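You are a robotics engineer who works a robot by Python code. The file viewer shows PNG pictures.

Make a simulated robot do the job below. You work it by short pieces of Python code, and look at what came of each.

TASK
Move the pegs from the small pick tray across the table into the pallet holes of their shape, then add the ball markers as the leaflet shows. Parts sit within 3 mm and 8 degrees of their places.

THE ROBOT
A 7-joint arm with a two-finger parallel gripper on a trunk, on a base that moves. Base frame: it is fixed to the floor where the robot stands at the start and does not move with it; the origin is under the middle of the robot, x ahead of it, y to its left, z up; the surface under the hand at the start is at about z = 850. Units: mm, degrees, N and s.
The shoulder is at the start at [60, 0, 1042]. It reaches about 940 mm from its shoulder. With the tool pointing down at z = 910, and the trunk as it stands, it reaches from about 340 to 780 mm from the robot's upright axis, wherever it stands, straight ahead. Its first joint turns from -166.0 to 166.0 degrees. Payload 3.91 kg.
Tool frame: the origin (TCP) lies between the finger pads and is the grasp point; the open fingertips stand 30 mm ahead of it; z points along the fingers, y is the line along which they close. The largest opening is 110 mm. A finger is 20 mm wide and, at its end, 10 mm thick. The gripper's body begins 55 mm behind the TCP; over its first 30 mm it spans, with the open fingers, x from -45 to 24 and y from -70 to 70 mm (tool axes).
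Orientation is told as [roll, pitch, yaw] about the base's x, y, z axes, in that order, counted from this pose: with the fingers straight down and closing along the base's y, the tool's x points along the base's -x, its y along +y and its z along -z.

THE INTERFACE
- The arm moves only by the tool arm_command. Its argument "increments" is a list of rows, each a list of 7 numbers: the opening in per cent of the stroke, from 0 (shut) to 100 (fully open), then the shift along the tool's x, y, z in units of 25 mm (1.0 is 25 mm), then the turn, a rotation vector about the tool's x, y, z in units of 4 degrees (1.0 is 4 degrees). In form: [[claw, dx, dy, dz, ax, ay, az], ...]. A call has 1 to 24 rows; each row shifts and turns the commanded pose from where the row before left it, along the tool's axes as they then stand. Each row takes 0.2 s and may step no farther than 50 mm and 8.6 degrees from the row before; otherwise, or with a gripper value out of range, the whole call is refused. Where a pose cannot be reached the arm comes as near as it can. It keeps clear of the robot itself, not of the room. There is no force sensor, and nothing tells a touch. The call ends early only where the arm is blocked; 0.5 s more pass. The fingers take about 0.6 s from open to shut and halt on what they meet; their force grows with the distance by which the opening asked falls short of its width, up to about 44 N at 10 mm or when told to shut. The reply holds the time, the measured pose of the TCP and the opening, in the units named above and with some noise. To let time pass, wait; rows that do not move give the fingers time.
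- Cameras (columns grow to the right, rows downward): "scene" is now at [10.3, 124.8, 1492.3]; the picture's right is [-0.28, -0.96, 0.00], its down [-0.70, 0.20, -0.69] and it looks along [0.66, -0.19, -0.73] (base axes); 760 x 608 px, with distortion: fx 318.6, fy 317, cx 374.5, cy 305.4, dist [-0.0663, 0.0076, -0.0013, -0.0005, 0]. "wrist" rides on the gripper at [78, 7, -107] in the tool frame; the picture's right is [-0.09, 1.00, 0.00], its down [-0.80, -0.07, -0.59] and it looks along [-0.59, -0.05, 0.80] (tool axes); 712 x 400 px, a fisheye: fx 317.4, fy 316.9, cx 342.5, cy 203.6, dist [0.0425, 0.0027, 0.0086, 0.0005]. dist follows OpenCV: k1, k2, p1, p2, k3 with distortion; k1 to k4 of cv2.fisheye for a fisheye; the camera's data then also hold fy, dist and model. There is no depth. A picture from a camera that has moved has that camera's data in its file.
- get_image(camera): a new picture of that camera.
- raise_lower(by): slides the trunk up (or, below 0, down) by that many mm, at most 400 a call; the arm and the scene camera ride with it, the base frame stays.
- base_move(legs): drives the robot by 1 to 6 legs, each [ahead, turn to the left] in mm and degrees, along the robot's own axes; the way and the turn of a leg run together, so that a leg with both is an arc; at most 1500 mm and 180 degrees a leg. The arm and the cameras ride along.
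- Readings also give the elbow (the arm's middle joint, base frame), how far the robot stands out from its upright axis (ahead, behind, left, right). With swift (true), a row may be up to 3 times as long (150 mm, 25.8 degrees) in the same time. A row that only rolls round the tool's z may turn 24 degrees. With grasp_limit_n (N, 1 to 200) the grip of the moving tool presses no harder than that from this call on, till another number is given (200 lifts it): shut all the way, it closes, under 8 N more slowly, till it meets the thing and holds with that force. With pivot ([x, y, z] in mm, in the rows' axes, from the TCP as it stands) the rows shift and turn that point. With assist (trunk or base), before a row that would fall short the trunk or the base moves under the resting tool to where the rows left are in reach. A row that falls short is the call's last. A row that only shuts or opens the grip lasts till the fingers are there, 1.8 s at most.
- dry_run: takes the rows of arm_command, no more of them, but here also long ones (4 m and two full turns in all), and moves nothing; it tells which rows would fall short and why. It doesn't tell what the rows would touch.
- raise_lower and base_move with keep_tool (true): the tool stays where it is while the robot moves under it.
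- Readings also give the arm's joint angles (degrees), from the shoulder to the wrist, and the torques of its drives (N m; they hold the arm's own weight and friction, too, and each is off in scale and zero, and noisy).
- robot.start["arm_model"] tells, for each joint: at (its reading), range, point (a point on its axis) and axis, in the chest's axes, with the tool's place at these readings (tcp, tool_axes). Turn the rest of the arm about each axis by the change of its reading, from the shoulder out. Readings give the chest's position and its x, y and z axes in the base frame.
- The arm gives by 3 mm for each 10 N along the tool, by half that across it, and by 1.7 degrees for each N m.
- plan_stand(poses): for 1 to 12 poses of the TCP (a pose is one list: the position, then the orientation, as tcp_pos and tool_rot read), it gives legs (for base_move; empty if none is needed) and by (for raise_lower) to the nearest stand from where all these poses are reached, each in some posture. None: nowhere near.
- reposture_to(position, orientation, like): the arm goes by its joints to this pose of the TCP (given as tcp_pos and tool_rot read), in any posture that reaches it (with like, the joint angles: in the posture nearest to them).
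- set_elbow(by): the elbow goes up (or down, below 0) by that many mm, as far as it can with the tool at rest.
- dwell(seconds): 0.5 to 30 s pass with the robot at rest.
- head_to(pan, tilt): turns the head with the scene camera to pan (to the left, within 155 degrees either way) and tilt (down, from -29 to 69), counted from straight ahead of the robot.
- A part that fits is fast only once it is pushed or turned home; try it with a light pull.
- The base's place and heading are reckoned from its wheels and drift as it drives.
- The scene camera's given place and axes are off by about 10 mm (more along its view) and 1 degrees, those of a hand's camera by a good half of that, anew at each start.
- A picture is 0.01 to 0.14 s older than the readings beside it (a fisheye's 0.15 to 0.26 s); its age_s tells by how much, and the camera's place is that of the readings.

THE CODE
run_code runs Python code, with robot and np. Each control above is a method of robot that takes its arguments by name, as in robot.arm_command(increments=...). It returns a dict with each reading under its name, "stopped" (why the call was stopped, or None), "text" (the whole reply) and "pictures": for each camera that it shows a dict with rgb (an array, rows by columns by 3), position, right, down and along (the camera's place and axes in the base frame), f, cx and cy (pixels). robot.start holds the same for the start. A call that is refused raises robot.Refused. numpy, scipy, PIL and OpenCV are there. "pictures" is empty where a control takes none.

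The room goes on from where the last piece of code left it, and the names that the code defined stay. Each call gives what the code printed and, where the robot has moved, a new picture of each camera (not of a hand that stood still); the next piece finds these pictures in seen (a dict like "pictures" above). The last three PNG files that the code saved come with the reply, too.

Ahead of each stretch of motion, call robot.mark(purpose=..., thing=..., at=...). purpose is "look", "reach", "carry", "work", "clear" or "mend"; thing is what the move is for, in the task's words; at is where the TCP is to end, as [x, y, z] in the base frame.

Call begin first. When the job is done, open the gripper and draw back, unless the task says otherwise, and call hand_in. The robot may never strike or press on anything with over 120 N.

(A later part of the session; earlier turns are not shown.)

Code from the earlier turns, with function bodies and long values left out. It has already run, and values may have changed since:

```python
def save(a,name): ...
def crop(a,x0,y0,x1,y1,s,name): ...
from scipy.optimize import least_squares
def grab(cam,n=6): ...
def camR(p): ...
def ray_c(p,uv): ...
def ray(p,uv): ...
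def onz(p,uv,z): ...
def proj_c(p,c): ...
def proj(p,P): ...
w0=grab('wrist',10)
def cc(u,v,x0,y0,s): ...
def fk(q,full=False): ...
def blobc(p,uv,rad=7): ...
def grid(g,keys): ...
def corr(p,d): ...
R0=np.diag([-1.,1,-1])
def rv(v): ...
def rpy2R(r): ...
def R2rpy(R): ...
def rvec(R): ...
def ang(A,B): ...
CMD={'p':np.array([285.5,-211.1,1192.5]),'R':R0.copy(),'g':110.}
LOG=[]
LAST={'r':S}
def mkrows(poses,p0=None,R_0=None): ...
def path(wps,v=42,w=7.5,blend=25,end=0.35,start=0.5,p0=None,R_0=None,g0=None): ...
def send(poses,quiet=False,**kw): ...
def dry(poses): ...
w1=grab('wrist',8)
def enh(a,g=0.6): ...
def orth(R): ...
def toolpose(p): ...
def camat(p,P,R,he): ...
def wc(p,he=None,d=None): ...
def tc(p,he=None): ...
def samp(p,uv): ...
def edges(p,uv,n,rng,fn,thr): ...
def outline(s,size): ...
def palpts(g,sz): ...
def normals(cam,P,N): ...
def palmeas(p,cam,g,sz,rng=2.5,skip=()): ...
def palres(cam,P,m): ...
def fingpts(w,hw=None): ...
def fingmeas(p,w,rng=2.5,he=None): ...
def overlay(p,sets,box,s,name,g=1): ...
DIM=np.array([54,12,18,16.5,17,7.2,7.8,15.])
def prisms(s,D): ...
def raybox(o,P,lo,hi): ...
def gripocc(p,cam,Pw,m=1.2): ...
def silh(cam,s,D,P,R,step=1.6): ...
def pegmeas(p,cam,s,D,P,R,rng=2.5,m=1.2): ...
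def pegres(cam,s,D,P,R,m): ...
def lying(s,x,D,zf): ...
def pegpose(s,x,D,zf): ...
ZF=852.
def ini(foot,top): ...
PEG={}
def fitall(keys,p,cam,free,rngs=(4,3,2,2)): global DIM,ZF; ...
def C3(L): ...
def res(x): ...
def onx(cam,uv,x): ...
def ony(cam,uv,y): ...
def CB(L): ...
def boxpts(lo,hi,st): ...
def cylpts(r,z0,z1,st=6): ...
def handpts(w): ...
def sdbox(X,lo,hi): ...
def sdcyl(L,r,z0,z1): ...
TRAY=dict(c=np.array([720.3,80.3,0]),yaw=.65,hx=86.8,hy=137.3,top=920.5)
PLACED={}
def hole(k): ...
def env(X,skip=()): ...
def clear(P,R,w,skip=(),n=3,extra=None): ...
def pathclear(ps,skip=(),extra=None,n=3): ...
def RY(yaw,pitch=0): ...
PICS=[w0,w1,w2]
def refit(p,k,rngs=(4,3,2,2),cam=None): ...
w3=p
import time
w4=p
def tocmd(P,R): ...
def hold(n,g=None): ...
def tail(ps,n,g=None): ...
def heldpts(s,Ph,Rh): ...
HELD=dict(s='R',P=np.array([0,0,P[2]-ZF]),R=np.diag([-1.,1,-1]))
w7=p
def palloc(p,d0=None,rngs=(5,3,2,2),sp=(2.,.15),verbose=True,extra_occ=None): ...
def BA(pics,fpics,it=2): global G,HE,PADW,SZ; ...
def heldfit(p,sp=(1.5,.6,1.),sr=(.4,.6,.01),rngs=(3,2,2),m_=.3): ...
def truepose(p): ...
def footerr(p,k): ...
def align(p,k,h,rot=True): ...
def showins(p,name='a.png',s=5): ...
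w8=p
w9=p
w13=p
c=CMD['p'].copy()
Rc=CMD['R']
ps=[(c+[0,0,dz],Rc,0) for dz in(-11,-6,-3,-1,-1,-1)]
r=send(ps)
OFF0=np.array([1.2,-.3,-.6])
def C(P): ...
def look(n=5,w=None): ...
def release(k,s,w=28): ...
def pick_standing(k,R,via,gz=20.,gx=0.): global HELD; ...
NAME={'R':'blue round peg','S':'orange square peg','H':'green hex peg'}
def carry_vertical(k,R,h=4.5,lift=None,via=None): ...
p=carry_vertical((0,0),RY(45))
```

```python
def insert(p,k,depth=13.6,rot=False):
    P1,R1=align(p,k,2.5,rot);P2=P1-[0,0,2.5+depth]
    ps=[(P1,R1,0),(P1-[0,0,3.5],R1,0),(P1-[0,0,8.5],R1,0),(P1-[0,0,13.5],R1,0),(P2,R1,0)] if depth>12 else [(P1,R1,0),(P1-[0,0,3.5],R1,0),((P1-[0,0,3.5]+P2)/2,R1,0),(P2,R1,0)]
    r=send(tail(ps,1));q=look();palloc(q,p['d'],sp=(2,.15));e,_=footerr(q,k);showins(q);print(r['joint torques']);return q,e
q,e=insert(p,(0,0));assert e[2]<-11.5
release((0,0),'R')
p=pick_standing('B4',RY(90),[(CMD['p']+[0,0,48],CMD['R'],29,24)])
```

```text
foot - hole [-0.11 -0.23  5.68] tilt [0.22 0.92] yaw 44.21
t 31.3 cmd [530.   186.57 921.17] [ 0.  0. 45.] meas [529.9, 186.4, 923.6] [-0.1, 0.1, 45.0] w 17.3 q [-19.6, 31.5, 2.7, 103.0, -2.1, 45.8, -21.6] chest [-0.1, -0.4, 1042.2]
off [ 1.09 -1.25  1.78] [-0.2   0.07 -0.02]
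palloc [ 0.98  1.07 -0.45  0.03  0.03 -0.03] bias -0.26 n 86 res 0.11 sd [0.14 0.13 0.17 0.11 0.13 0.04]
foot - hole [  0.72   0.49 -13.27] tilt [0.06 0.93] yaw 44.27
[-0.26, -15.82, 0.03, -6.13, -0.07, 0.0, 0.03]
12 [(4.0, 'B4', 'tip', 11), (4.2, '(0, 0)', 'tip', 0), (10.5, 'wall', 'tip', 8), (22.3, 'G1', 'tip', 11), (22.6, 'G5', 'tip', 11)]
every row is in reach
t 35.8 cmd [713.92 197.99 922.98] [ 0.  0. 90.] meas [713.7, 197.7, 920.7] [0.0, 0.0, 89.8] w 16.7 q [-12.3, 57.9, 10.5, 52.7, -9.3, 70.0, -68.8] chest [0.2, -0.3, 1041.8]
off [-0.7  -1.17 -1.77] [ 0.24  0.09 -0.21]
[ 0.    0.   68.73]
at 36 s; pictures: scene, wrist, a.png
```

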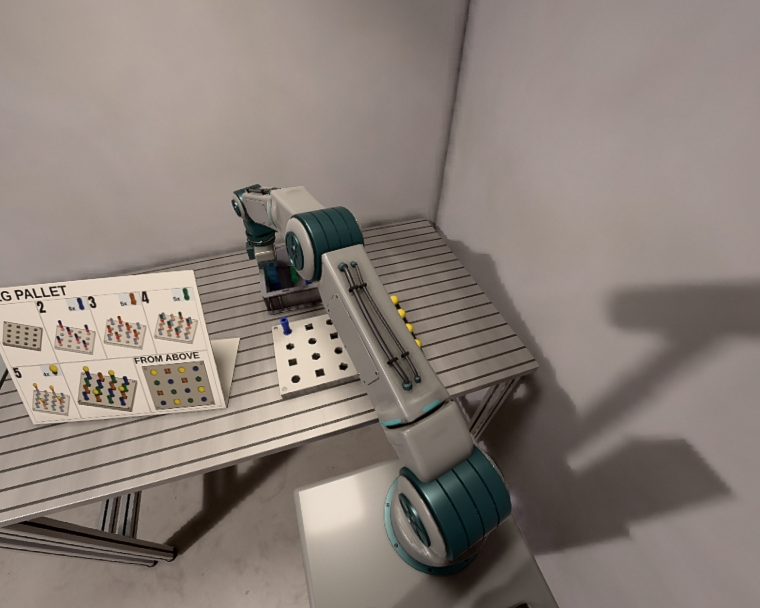

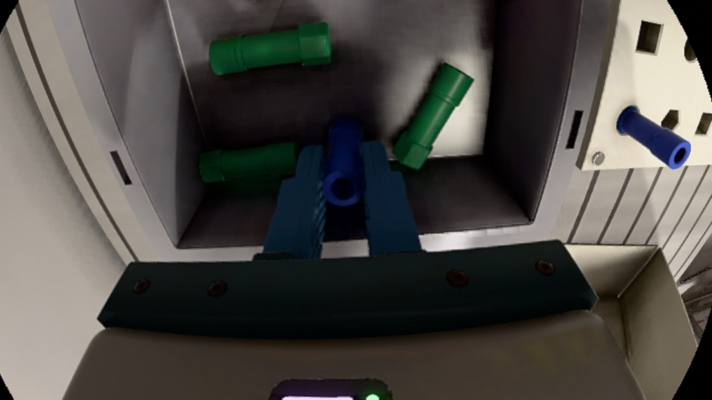

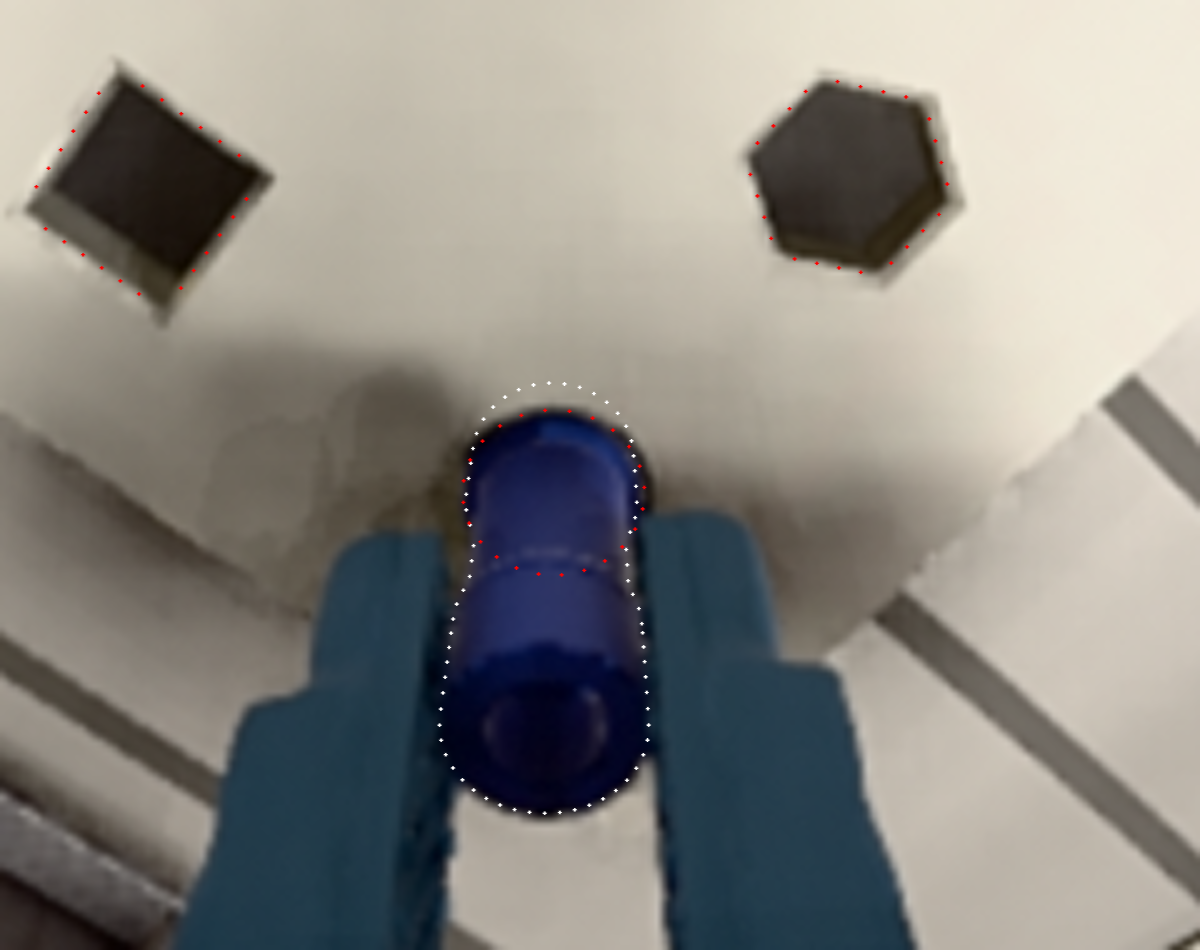

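```python
HELD['P'][2]=67.9
p=carry_vertical((1,1),RY(70))
```

```text
13 [(5.1, 'pallet', 'held', 11), (11.7, 'wall', 'held', 0), (21.7, 'floor', 'held', 11), (29.7, '(0, 0)', 'held', 6), (35.7, 'G5', 'held', 0)]
every row is in reach
t 38.9 cmd [484.28 131.41 939.62] [ 0.  0. 70.] meas [483.4, 131.9, 940.9] [-0.1, 0.1, 70.2] w 16.7 q [-10.1, 22.7, 8.6, 115.1, -5.1, 42.6, -48.3] chest [0.1, -0.4, 1041.8]
off [ 0.4  -0.43 -0.12] [-0.1  -0.03 -0.05]
palloc [ 1.55 -0.75  0.7   0.28 -0.02  0.1 ] bias -0.26 n 162 res 0.13 sd [0.13 0.14 0.09 0.11 0.08 0.03]
held dx [ 1.3  -0.41 -0.04  1.75  0.01  0.   -0.02] foot [-1.29  1.1  67.92] n 40 of 69 res 0.24
foot - hole [0.21 0.92 5.67] tilt [0.77 1.6 ] yaw 69.36
at 39 s; pictures: scene, wrist, a.png
```

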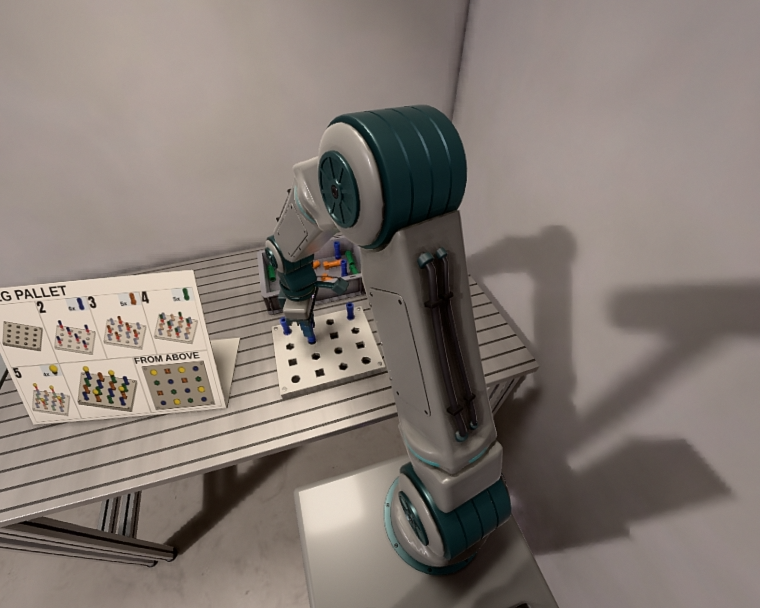

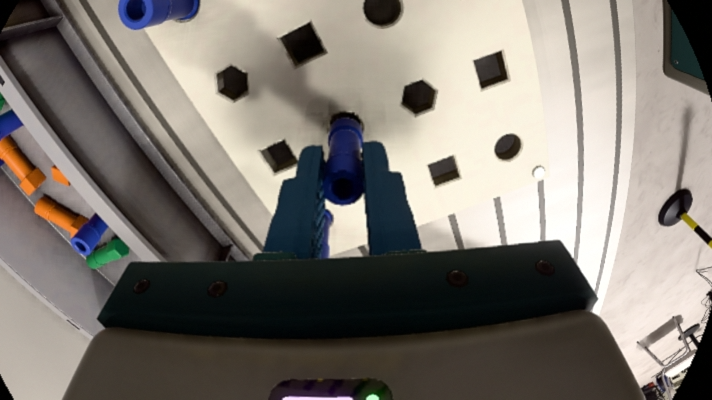

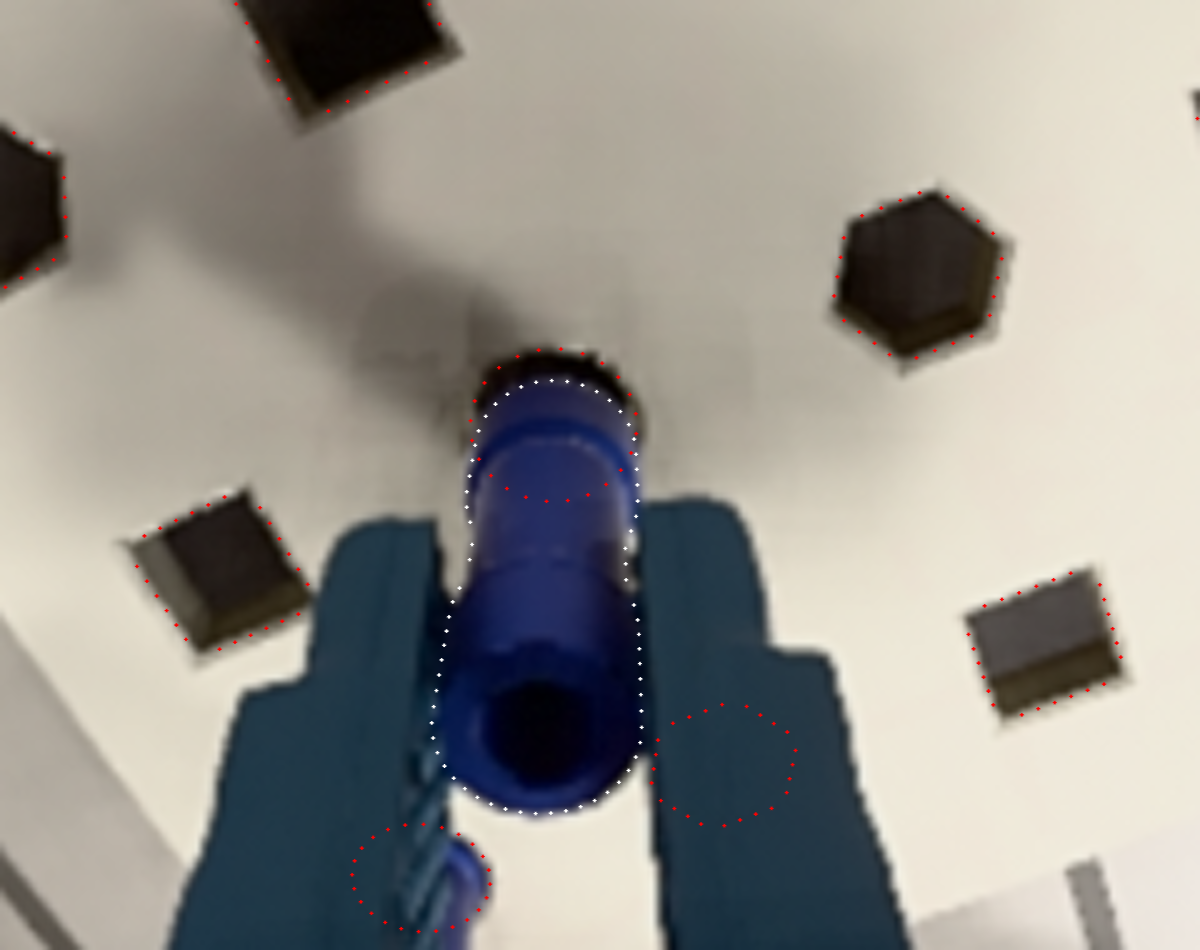

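```python
pal=[q for q in PICS if 'pm' in q];print(len(pal))
for q in pal:
    if 'skip' not in q: q['skip']=[]
BA([w0,w1,w7,w8,w9,w13]+pal[-3:],[w0,w1],it=1)
palloc(p);heldfit(p,sr=(1.,.6,.01));footerr(p,(1,1))
```

```text
14
G [462.2  103.37 867.31   0.01  46.18  54.26] 0.7150470394778382 SZ [19.56 18.24 18.63] HE [-5.76 -0.77  4.4   0.31  0.11 -0.39] 9.415622830681139 
sd [0.28 0.3  0.5  0.   0.1  0.12 0.11 0.11 0.11 0.17 0.2  0.17 0.05 0.07 0.07 0.07]
[-0.03  0.2  -0.05 -0.06  0.04 -0.  ] -0.22 209 0.09
[-1.47 -2.25  1.26  0.06  0.24  0.04] -0.03 357 0.17
[-0.45  0.01  0.27 -0.    0.03  0.02] -0.14 160 0.12
[-0.26 -0.53  0.08 -0.06 -0.01  0.02] -0.16 146 0.1
[-0.61  0.39 -1.27 -0.07 -0.01 -0.03] -0.16 142 0.13
[-0.13  0.27 -0.53 -0.08 -0.01 -0.03] -0.14 147 0.1
[ 0.02 -0.24  0.37  0.01  0.02  0.  ] -0.01 92 0.17
[ 0.4   0.73  0.03  0.03  0.01 -0.  ] -0.12 86 0.1
[ 1.1  -0.76  1.07  0.1   0.03  0.11] -0.13 162 0.12
[(51, 0.08), (43, 0.09)]
palloc [ 1.09 -0.87  1.06  0.19  0.02  0.12] bias -0.14 n 160 res 0.11 sd [0.12 0.14 0.09 0.1  0.08 0.03]
held dx [ 1.34 -0.42 -0.13  1.77 -0.05  0.   -0.01] foot [-1.38  1.11 68.  ] n 40 of 69 res 0.25
foot - hole [0.25 1.1  5.24] tilt [0.74 1.63] yaw 69.35
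at 39 s; pictures: none, as the robot has not moved
```

```python
q,e=insert(p,(1,1),13.3,True);assert e[2]<-11.5
release((1,1),'R')
OFF0=np.array([.8,-.5,-.5])
p=pick_standing('B1',RY(35),[(CMD['p']+[0,0,48],RY(70),29,24)])
```

```text
foot - hole [0.25 1.1  5.24] tilt [0.74 1.63] yaw 69.35
t 40.2 cmd [482.09 131.18 921.09] [-1.79  0.13 70.  ] meas [481.6, 130.7, 923.2] [-1.7, -0.2, 70.1] w 16.7 q [-11.0, 23.7, 7.9, 117.2, -6.6, 38.0, -46.7] chest [-0.1, -0.3, 1041.9]
off [ 0.85 -0.47  2.23] [ 0.43 -0.15  0.13]
palloc [ 0.94 -0.85 -0.36  0.03  0.3  -0.02] bias -0.15 n 132 res 0.12 sd [0.1  0.1  0.08 0.09 0.08 0.03]
foot - hole [  0.11   0.44 -12.35] tilt [0.38 0.17] yaw 69.38
[1.5, -12.95, -0.33, -5.01, -0.24, 0.31, -0.08]
11 [(3.0, '(1, 1)', 'tip', 0), (4.3, 'B1', 'tip', 10), (14.4, 'wall', 'tip', 6), (27.6, 'O3', 'tip', 10), (28.1, 'O1', 'tip', 10)]
every row is in reach
t 44.6 cmd [687.12 107.39 922.88] [ 0.  0. 35.] meas [685.1, 106.7, 920.9] [0.3, -0.2, 35.0] w 16.9 q [-9.4, 48.7, 0.5, 70.3, -0.2, 61.1, -25.2] chest [0.2, -0.4, 1041.8]
off [-2.02 -0.31  0.79] [ 0.27 -0.08  0.06]
[ 0.    0.   68.73]
at 45 s; pictures: scene, wrist, a.png
```

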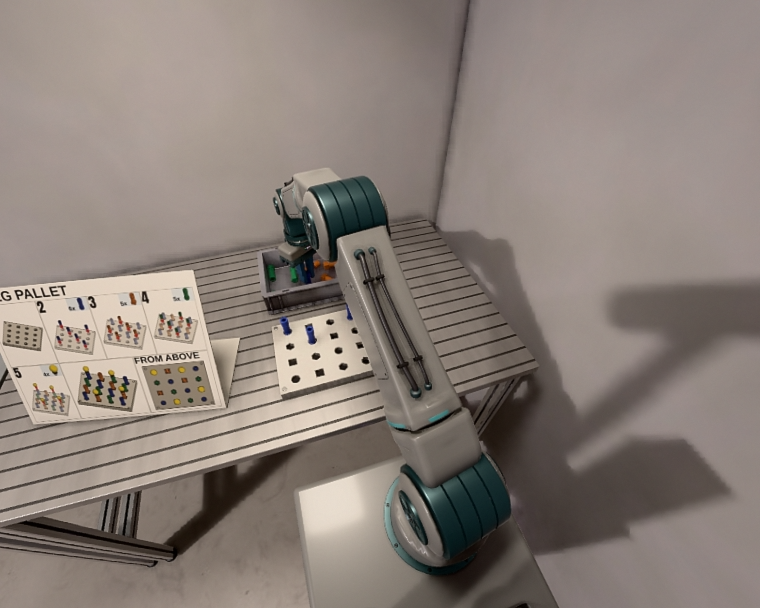

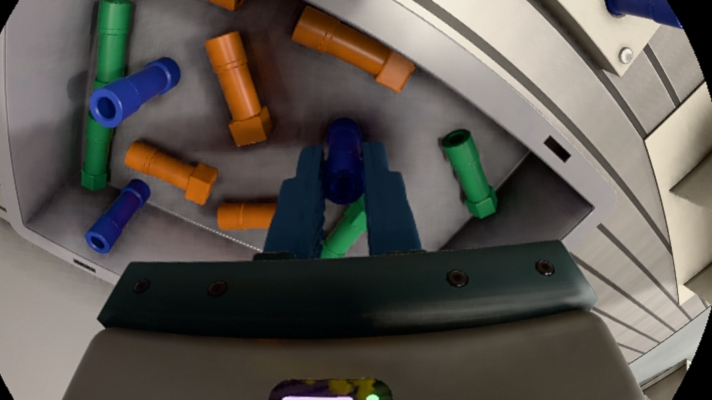

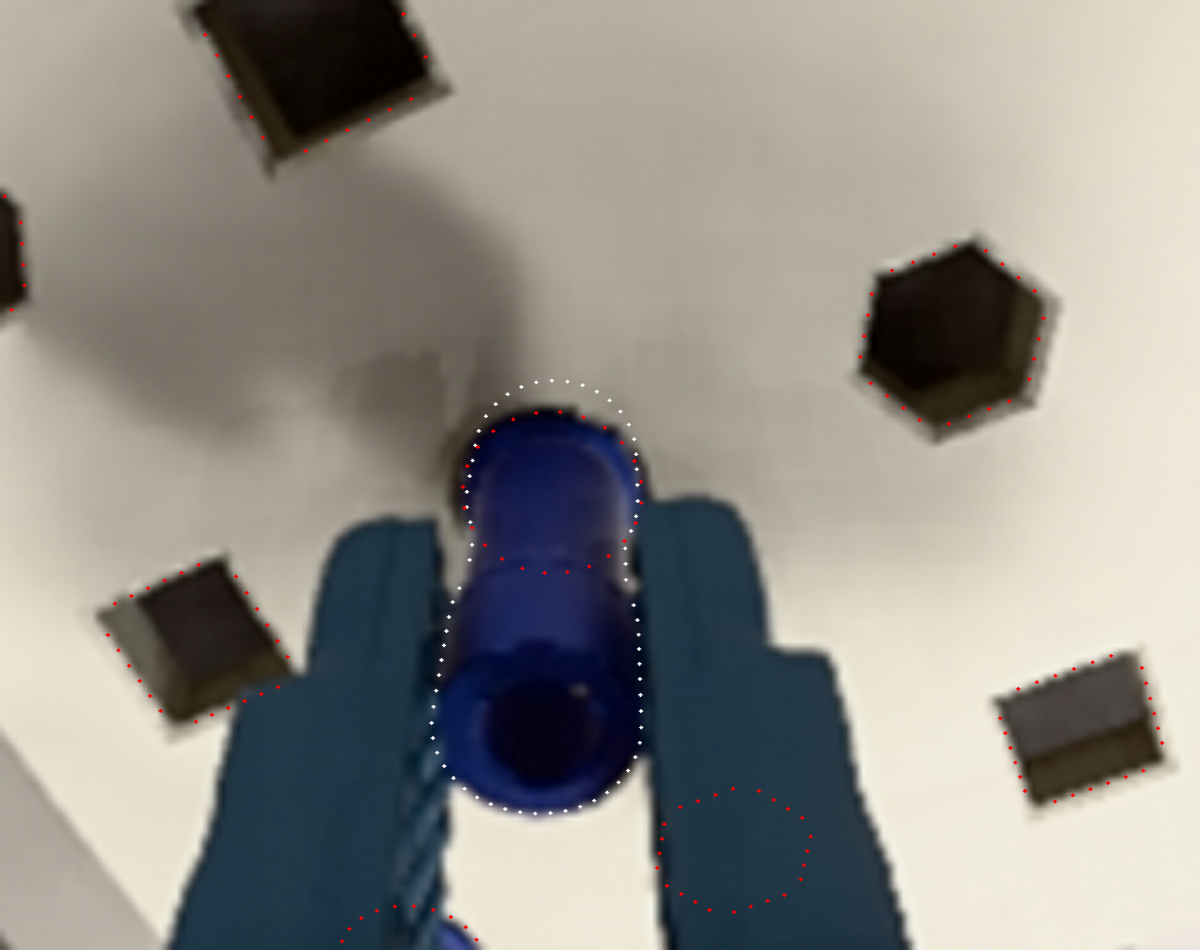

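```python
_hf=heldfit
def heldfit(p,sp=(2.,.6,1.),sr=(1.,.6,.01),rngs=(5,3,2,2),m_=.3): return _hf(p,sp,sr,rngs,m_)
HELD['P'][2]=68.5;HELD['P'][0]=-1.5
p=carry_vertical((2,2),RY(15))
```

```text
13 [(5.0, 'pallet', 'held', 11), (16.9, 'wall', 'held', 3), (22.3, 'floor', 'held', 11), (35.8, '(1, 1)', 'held', 7), (41.8, 'O1', 'held', 0)]
every row is in reach
t 47.8 cmd [437.21  76.07 940.81] [ 0.  0. 15.] meas [436.9, 76.5, 941.8] [0.0, 0.2, 15.3] w 16.9 q [-15.3, 15.6, -4.3, 126.0, 1.8, 38.6, -5.6] chest [0.4, -0.5, 1039.9]
off [ 1.55 -0.62  1.62] [-0.05 -0.03  0.24]
palloc [-0.96  0.4  -0.68  0.05  0.15  0.06] bias -0.13 n 187 res 0.17 sd [0.15 0.11 0.09 0.06 0.11 0.03]
held dx [-0.06 -0.34 -0.29  0.64  0.62  0.   -0.06] foot [-0.91  0.21 68.79] n 38 of 71 res 0.26
foot - hole [-0.99  0.35  5.65] tilt [0.46 0.89] yaw 14.58
at 48 s; pictures: scene, wrist, a.png
```

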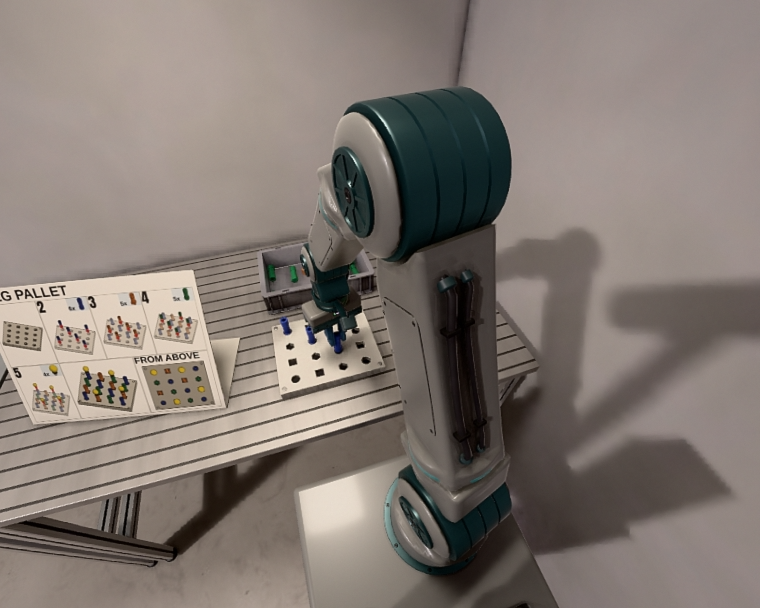

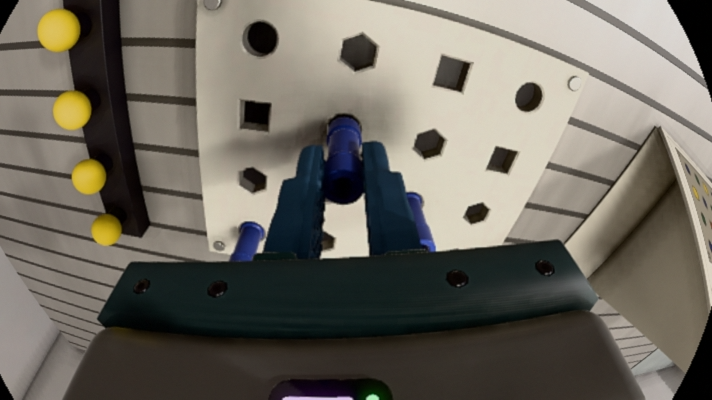

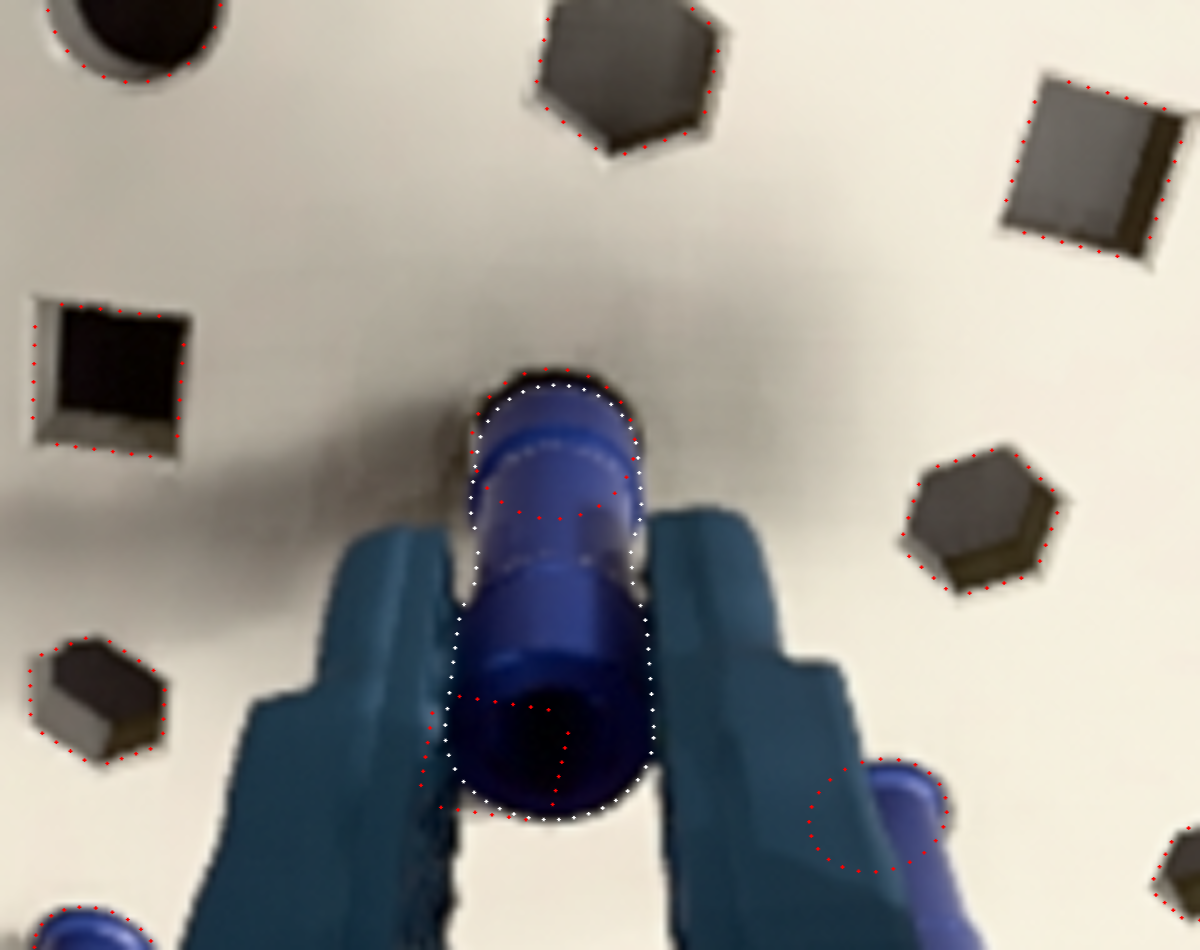

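```python
q,e=insert(p,(2,2),13.0);assert e[2]<-11.5
release((2,2),'R')
OFF0=np.array([-.2,-.3,-.6])
p=pick_standing('B5',RY(0),[(CMD['p']+[0,0,48],CMD['R'],29,24)])
OFF0=np.array([.8,-.4,.3]);HELD['P'][2]=68.4
p=carry_vertical((3,0),RY(0))
```

```text
foot - hole [-0.99  0.35  5.65] tilt [0.46 0.89] yaw 14.58
t 49.3 cmd [438.2   75.72 922.16] [ 0.  0. 15.] meas [439.6, 76.7, 922.3] [0.0, 0.2, 15.3] w 16.9 q [-15.1, 17.9, -4.1, 126.6, 2.2, 35.6, -5.9] chest [0.2, -0.5, 1040.0]
off [ 2.   -0.84  1.72] [-0.04 -0.07  0.32]
palloc [-0.93  1.21 -0.96  0.02  0.07 -0.04] bias -0.13 n 187 res 0.14 sd [0.08 0.07 0.07 0.05 0.07 0.02]
foot - hole [  0.63   0.55 -13.18] tilt [0.43 0.77] yaw 14.58
[0.81, -12.55, -0.34, -4.74, -0.14, 0.1, -0.03]
13 [(4.9, 'B5', 'tip', 12), (5.3, '(2, 2)', 'tip', 0), (15.7, 'wall', 'tip', 7), (21.7, 'G3', 'tip', 12), (25.3, '(0, 3)', 'tip', 5)]
every row is in reach
t 53.9 cmd [702.69  -1.9  922.98] [0. 0. 0.] meas [702.3, -3.4, 922.5] [-0.2, 0.0, -0.1] w 17.3 q [-4.0, 50.2, -7.6, 67.8, 6.2, 62.5, -3.6] chest [0.4, -0.6, 1039.9]
off [ 1.31  0.38 -0.29] [-0.29 -0.11 -0.13]
[ 0.    0.   68.73]
16 [(4.2, 'pallet', 'held', 14), (16.7, 'wall', 'held', 4), (20.1, '(1, 1)', 'held', 8), (21.5, 'floor', 'held', 14), (35.0, 'G3', 'held', 0)]
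every row is in reach
t 57.7 cmd [391.12 184.29 939.91] [0. 0. 0.] meas [392.1, 185.9, 939.5] [-0.1, 0.0, -0.1] w 17.3 q [-32.3, 15.3, -3.3, 127.0, 1.1, 37.9, 28.5] chest [0.2, 0.2, 1040.6]
off [1.15 1.04 0.33] [-0.23 -0.15 -0.1 ]
palloc [ 0.65  1.12 -0.81 -0.02  0.34 -0.06] bias -0.13 n 147 res 0.14 sd [0.2  0.13 0.23 0.06 0.1  0.05]
held dx [-0.02 -0.76 -0.37  1.65  0.57  0.   -0.01] foot [ 0.51  0.66 68.75] n 39 of 69 res 0.28
foot - hole [0.27 2.92 3.36] tilt [1.4  0.75] yaw -0.87
at 58 s; pictures: scene, wrist, a.png
```

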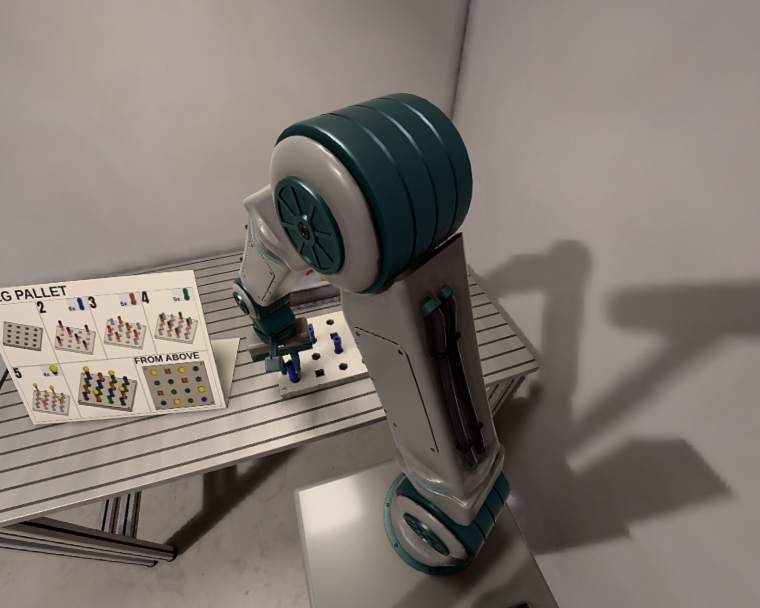

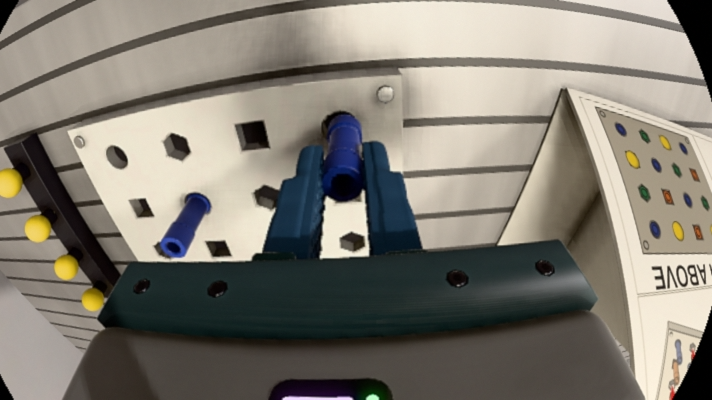

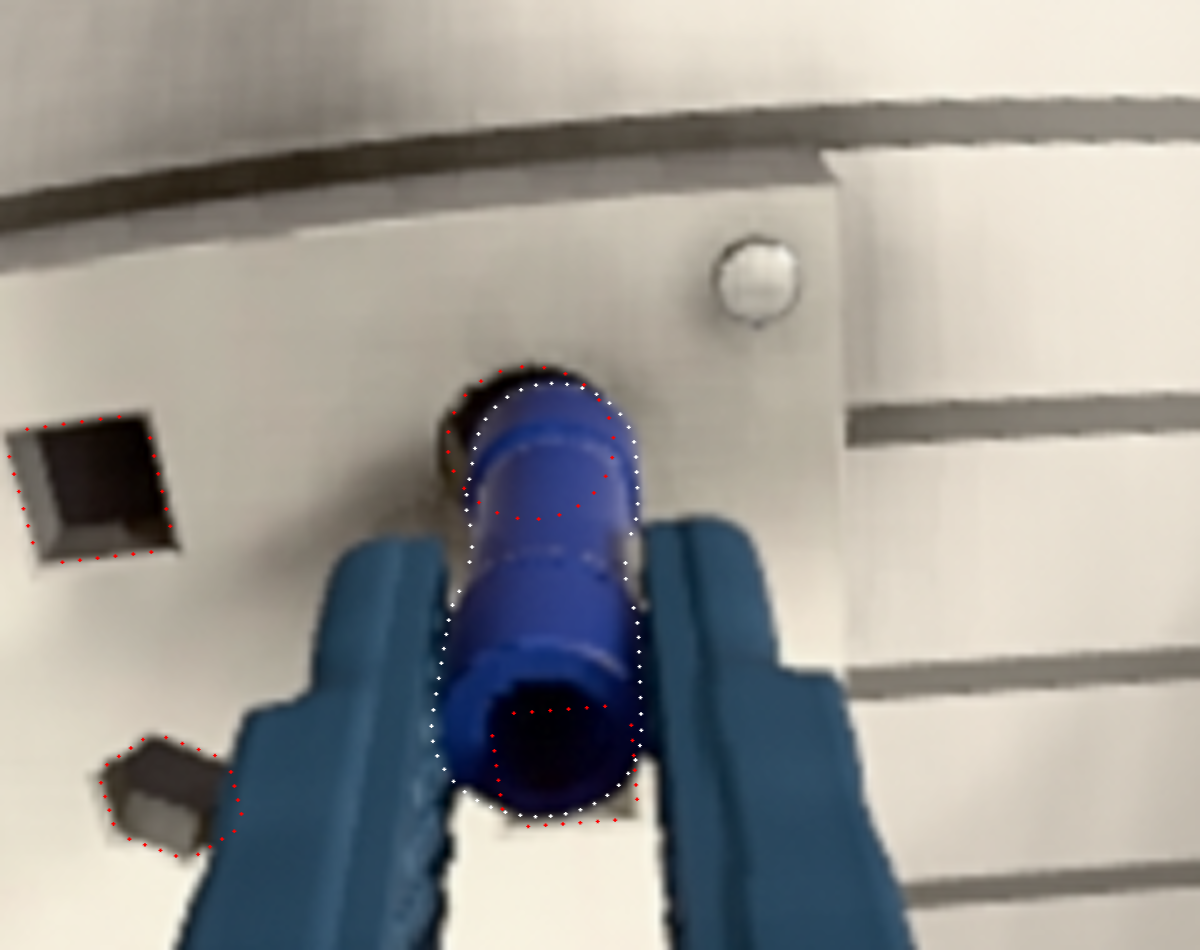

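```python
def refine(p,k,h=2.2,rot=False,**kw):
    P1,R1=align(p,k,h,rot);send(tail([(P1,R1,0)],2));q=look();palloc(q,p['d']);heldfit(q,**kw);e,_=footerr(q,k);showins(q);return q,e
def insert(p,k,depth=13.,rot=False):
    e,_=footerr(p,k);h=min(2.5,e[2]);P1,R1=align(p,k,h,rot);tot=h+depth
    zs=[0,3.2]+([8,tot-2.3,tot] if depth>12 else [(3.2+tot)/2,tot])
    r=send(tail([(P1-[0,0,z],R1,0) for z in zs],1));q=look();palloc(q,p['d'],sp=(2,.15));e,_=footerr(q,k);showins(q);print(r['joint torques']);return q,e
p,e=refine(p,(3,0),sr=(.3,.6,.01),rngs=(2,2));assert np.hypot(*e[:2])<1.3
q,e=insert(p,(3,0));assert e[2]<-11.5
```

```text
foot - hole [0.27 2.92 3.36] tilt [1.4  0.75] yaw -0.87
t 58.4 cmd [390.86 181.37 938.75] [0. 0. 0.] meas [390.2, 182.4, 939.6] [-0.1, 0.0, -0.1] w 17.3 q [-32.0, 15.2, -3.4, 127.3, 1.1, 37.7, 28.0] chest [0.2, 0.3, 1040.6]
off [1.1  0.46 0.21] [-0.26 -0.09 -0.14]
palloc [ 0.55  1.5  -0.77  0.03  0.26  0.  ] bias -0.12 n 140 res 0.13 sd [0.19 0.13 0.24 0.07 0.1  0.05]
held dx [-0.26 -0.06 -0.23  0.85  0.34  0.    0.27] foot [ 0.55  0.68 68.62] n 41 of 71 res 0.21
foot - hole [-0.17 -0.15  2.26] tilt [0.63 0.5 ] yaw -0.85
foot - hole [-0.17 -0.15  2.26] tilt [0.63 0.5 ] yaw -0.85
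foot - hole [-0.17 -0.15  2.26] tilt [0.63 0.5 ] yaw -0.85
t 59.7 cmd [391.03 181.53 923.49] [0. 0. 0.] meas [392.6, 183.0, 924.2] [-0.1, -0.3, -0.1] w 17.3 q [-31.8, 16.8, -3.2, 128.1, 1.3, 34.9, 27.8] chest [0.4, 0.3, 1040.6]
off [2.02 0.65 2.29] [-0.14 -0.41 -0.19]
palloc [-0.06  0.95 -0.08  0.04  0.24  0.02] bias -0.15 n 115 res 0.13 sd [0.22 0.11 0.25 0.07 0.13 0.06]
foot - hole [  0.73  -0.22 -10.23] tilt [0.75 0.16] yaw -0.89
[-0.05, -12.03, -0.31, -4.2, -0.09, 0.7, -0.01]
Traceback (most recent call last):
  File "code34", line 9, in <module>
    q,e=insert(p,(3,0));assert e[2]<-11.5
                               ^^^^^^^^^^
AssertionError
at 60 s; pictures: scene, wrist, a.png
```

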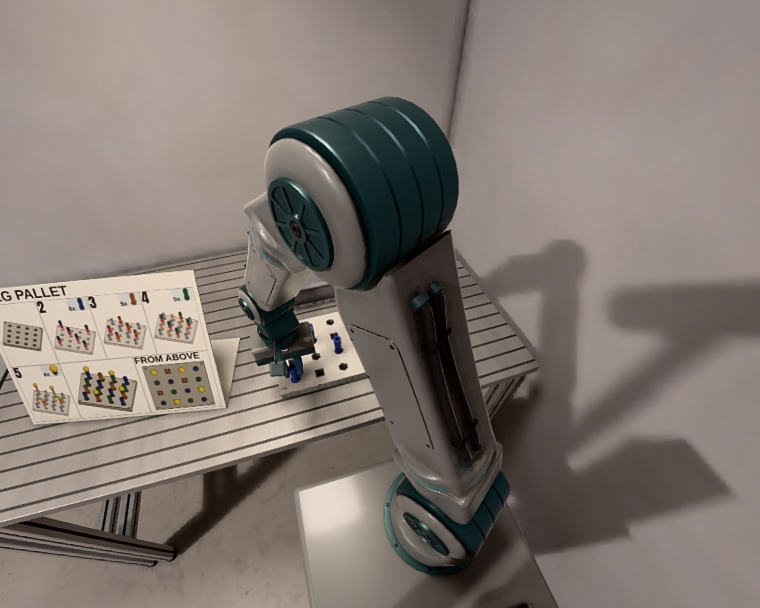

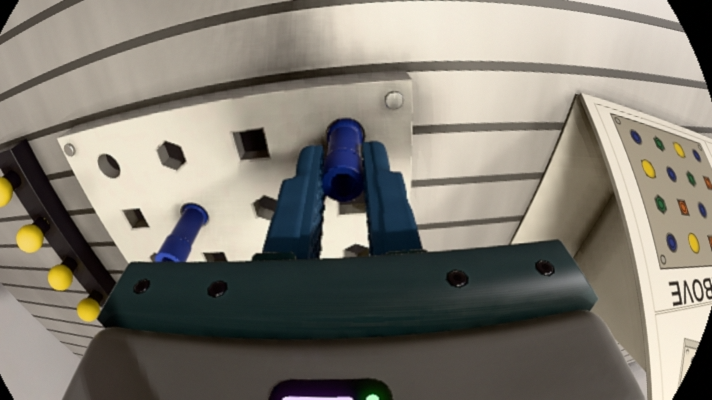

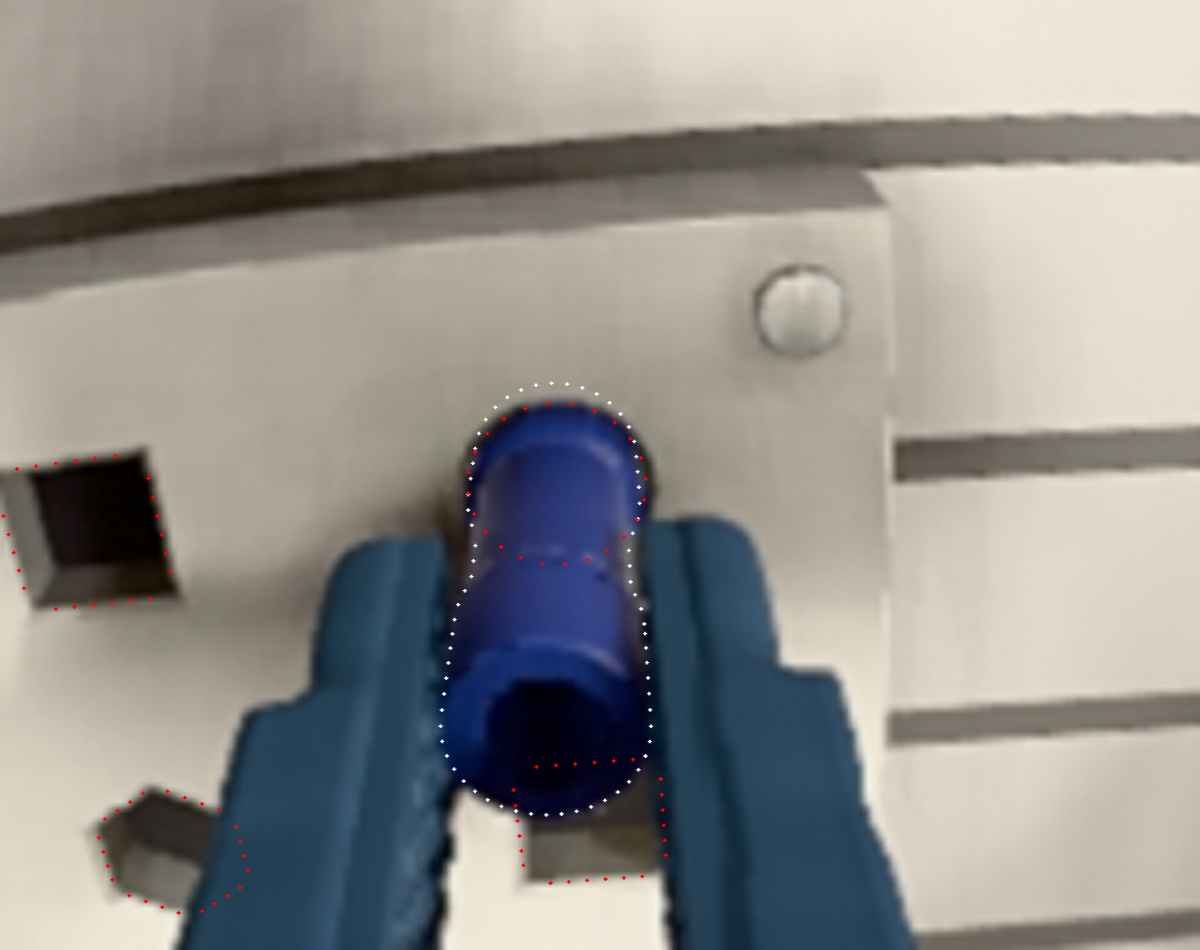

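```python
r=send(tail([(CMD['p']+[.9,0,0],CMD['R'],0),(CMD['p']+[.9,0,-1.2],CMD['R'],0)],2));q=look();palloc(q,q0['d'] if 'q0' in globals() else p['d']);e,_=footerr(q,(3,0));showins(q);print(r['joint torques'])
```

```text
t 60.6 cmd [391.93 181.53 922.29] [0. 0. 0.] meas [392.8, 183.7, 923.6] [-0.1, -0.1, -0.1] w 17.3 q [-31.6, 17.1, -3.2, 128.0, 1.5, 34.8, 27.5] chest [0.3, 0.4, 1040.6]
off [ 1.19 -0.29  0.67] [-0.06 -0.18 -0.18]
palloc [ 0.18  1.86 -0.49 -0.04  0.1  -0.04] bias -0.12 n 109 res 0.12 sd [0.23 0.1  0.27 0.08 0.13 0.06]
foot - hole [  0.92  -0.23 -13.46] tilt [0.76 0.25] yaw -0.94
[0.73, -12.7, -0.62, -4.46, -0.23, 0.52, -0.06]
at 61 s; pictures: scene, wrist, a.png
```

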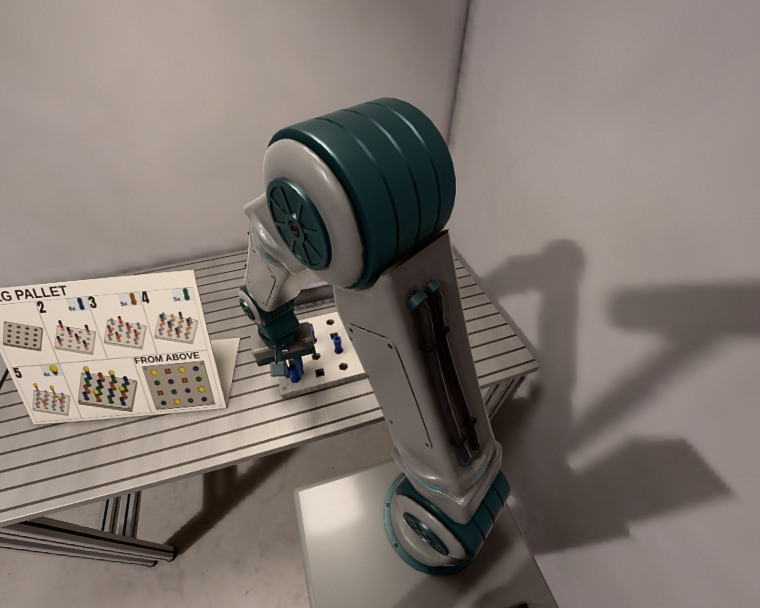

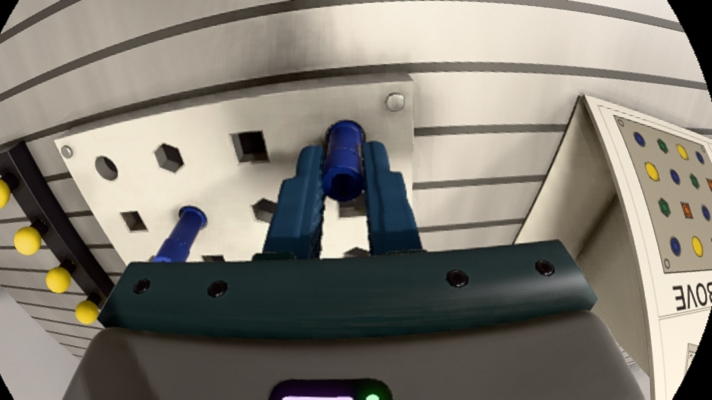

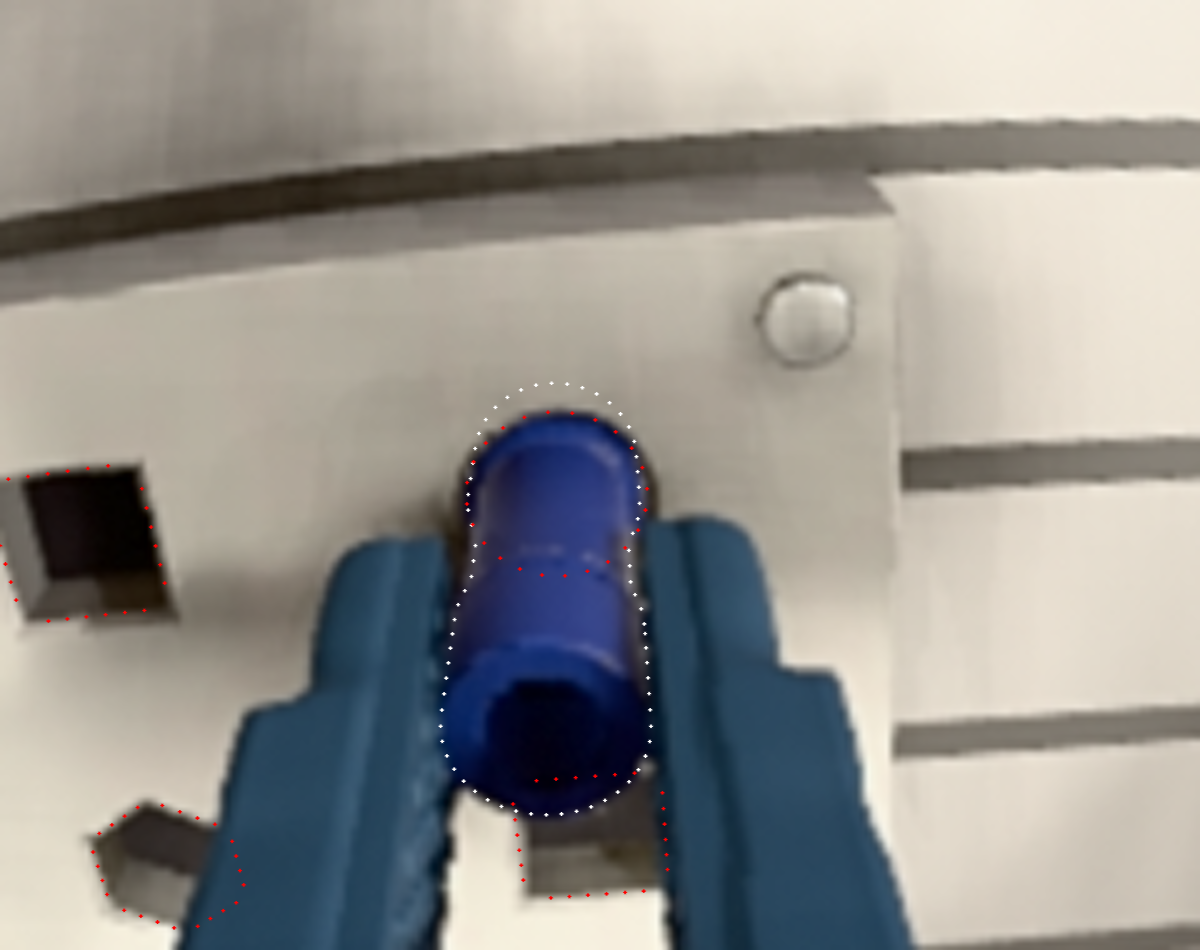

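```python
PLACED[(3,0)]='R'
tp=[q for q in PICS[3:] if q['cp'][0]>620 and q is not w3 and q is not w4];print([q['cp'].round(0).tolist() for q in tp])
PEG['O1'][1][:2],PEG['O2'][1][:2]
def trayBA(pics,keys,free=True,rngs=(4,2.5,2)):
    global DIM,ZF
    for p in pics: p.setdefault('d',np.zeros(6))
    for rng in rngs:
        obs=[]
        for i,p in enumerate(pics):
            cam=wc(p,None,p['d'])
            for k in keys:
                s,x=PEG[k];P,R=pegpose(s,x,DIM,ZF);u=proj(cam,P+R[:,2]*29)[0]
                if not(20<u[0]<690 and -20<u[1]<265): continue
                m=pegmeas(p,cam,s,DIM,P,R,rng)
                if len(m['e'])>15: obs.append((i,k,m))
        off=np.r_[9,9+np.cumsum([len(PEG[k][1]) for k in keys])];n0=off[-1];x0=np.r_[DIM,ZF,np.concatenate([PEG[k][1] for k in keys]),np.concatenate([np.r_[p['d'],0] for p in pics])]
        def res(x):
            D=x[n0:].reshape(-1,7);cams=[wc(p,None,d[:6]) for p,d in zip(pics,D)];r=[]
            for i,k,m in obs:
                j=keys.index(k);r.append((pegres(cams[i],PEG[k][0],x[:8],*pegpose(PEG[k][0],x[off[j]:off[j+1]],x[:8],x[8]),m)+D[i,6])/.6)
            r=np.concatenate(r);r=np.sign(r)*np.sqrt(np.log1p(r*r))
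            return np.r_[r,(x[:9]-x0[:9])/(3 if free else 1e-3),(D[:,:3]/.7).ravel(),(D[:,3:6]/.12).ravel(),D[:,6]/.2,(x[9:n0]-x0[9:n0])/20]
        f=least_squares(res,x0,x_scale='jac',max_nfev=10);DIM=f.x[:8].copy();ZF=f.x[8]
        for j,k in enumerate(keys): PEG[k][1]=f.x[off[j]:off[j+1]].copy()
        for p,d in zip(pics,f.x[n0:].reshape(-1,7)): p['d']=d[:6].copy()
    print('DIM',DIM,ZF,'sd',np.sqrt(np.diag(np.linalg.inv(f.jac.T@f.jac)))[:9]);print(f.x[n0:].reshape(-1,7))
    for k in keys: print(k,PEG[k][1][:2],np.degrees(PEG[k][1][2:]),[i for i,kk,m in obs if kk==k])
t_=time.time();DIM_old=DIM.copy();trayBA(tp,list(PEG));print(time.time()-t_)
def trayedges(T=None):
    T=TRAY if T is None else T;hx,hy=T['hx'],T['hy'];cs=np.array([[-hx,-hy],[hx,-hy],[hx,hy],[-hx,hy]]);P=[]
    for z in(ZF,T['top']):
        for a,b in zip(cs,np.roll(cs,-1,0)): P+= [np.r_[a+(b-a)*t,z] for t in np.linspace(0,1,40)]
    return np.array(P)@rv([0,0,T['yaw']]).T+T['c']
for q,nm in zip((tp[0],tp[3],tp[-1]),'abc'):
    cam=wc(q,None,q['d']);overlay(q,[(proj(cam,trayedges()),(255,0,0))]+[(silh(cam,s,DIM,*pegpose(s,x,DIM,ZF))[4],(255,255,255)) for s,x in PEG.values()],(20,0,660,270),2.4,nm+'.png',.7)
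```

```text
[[723.0, 105.0, 958.0], [719.0, 108.0, 922.0], [694.0, 138.0, 923.0], [714.0, 198.0, 923.0], [687.0, 107.0, 923.0], [703.0, -2.0, 923.0]]
DIM [57.55 13.61 18.17 17.43 17.62  7.76  8.73 16.23] 857.5988812363272 sd [0.31 0.11 0.19 0.11 0.12 0.06 0.06 0.14 0.97]
[[-0.69  0.58 -0.1  -0.04  0.01  0.08 -0.15]
 [-1.08 -0.65  0.07  0.07  0.06 -0.03 -0.13]
 [ 0.5   0.37  0.12  0.04  0.02  0.01 -0.18]
 [ 1.16 -0.96  1.84  0.   -0.05  0.08  0.05]
 [ 1.04  0.35 -1.26 -0.12  0.02 -0.02 -0.17]
 [-0.92  0.31 -0.69  0.03  0.04  0.   -0.09]]
B6 [792.61   0.32] [] [0, 2, 4]
O1 [639.12 115.54] [-85.82] [1, 2, 4, 5]
O2 [644.95 -29.93] [91.5] [0, 1, 5]
O3 [709.16  64.32] [-138.12] [0, 1, 2, 4, 5]
O4 [755.8   51.35] [-87.94] [0, 1, 2, 4, 5]
O5 [744.48 114.16] [-58.37] [0, 2, 4, 5]
G1 [679.73 212.05] [-117.97] [0, 1, 2, 3, 4, 5]
G2 [717.22 143.98] [-0.48] [0, 1, 3, 4, 5]
G3 [728.06 -28.4 ] [189.19] [0, 1, 4, 5]
G4 [798.34 -34.43] [178.24] [0, 1, 2, 4]
G5 [799.34 206.24] [180.46] [0, 1, 3, 5]
24.406450986862183
at 61 s; pictures: a.png, b.png, c.png
```

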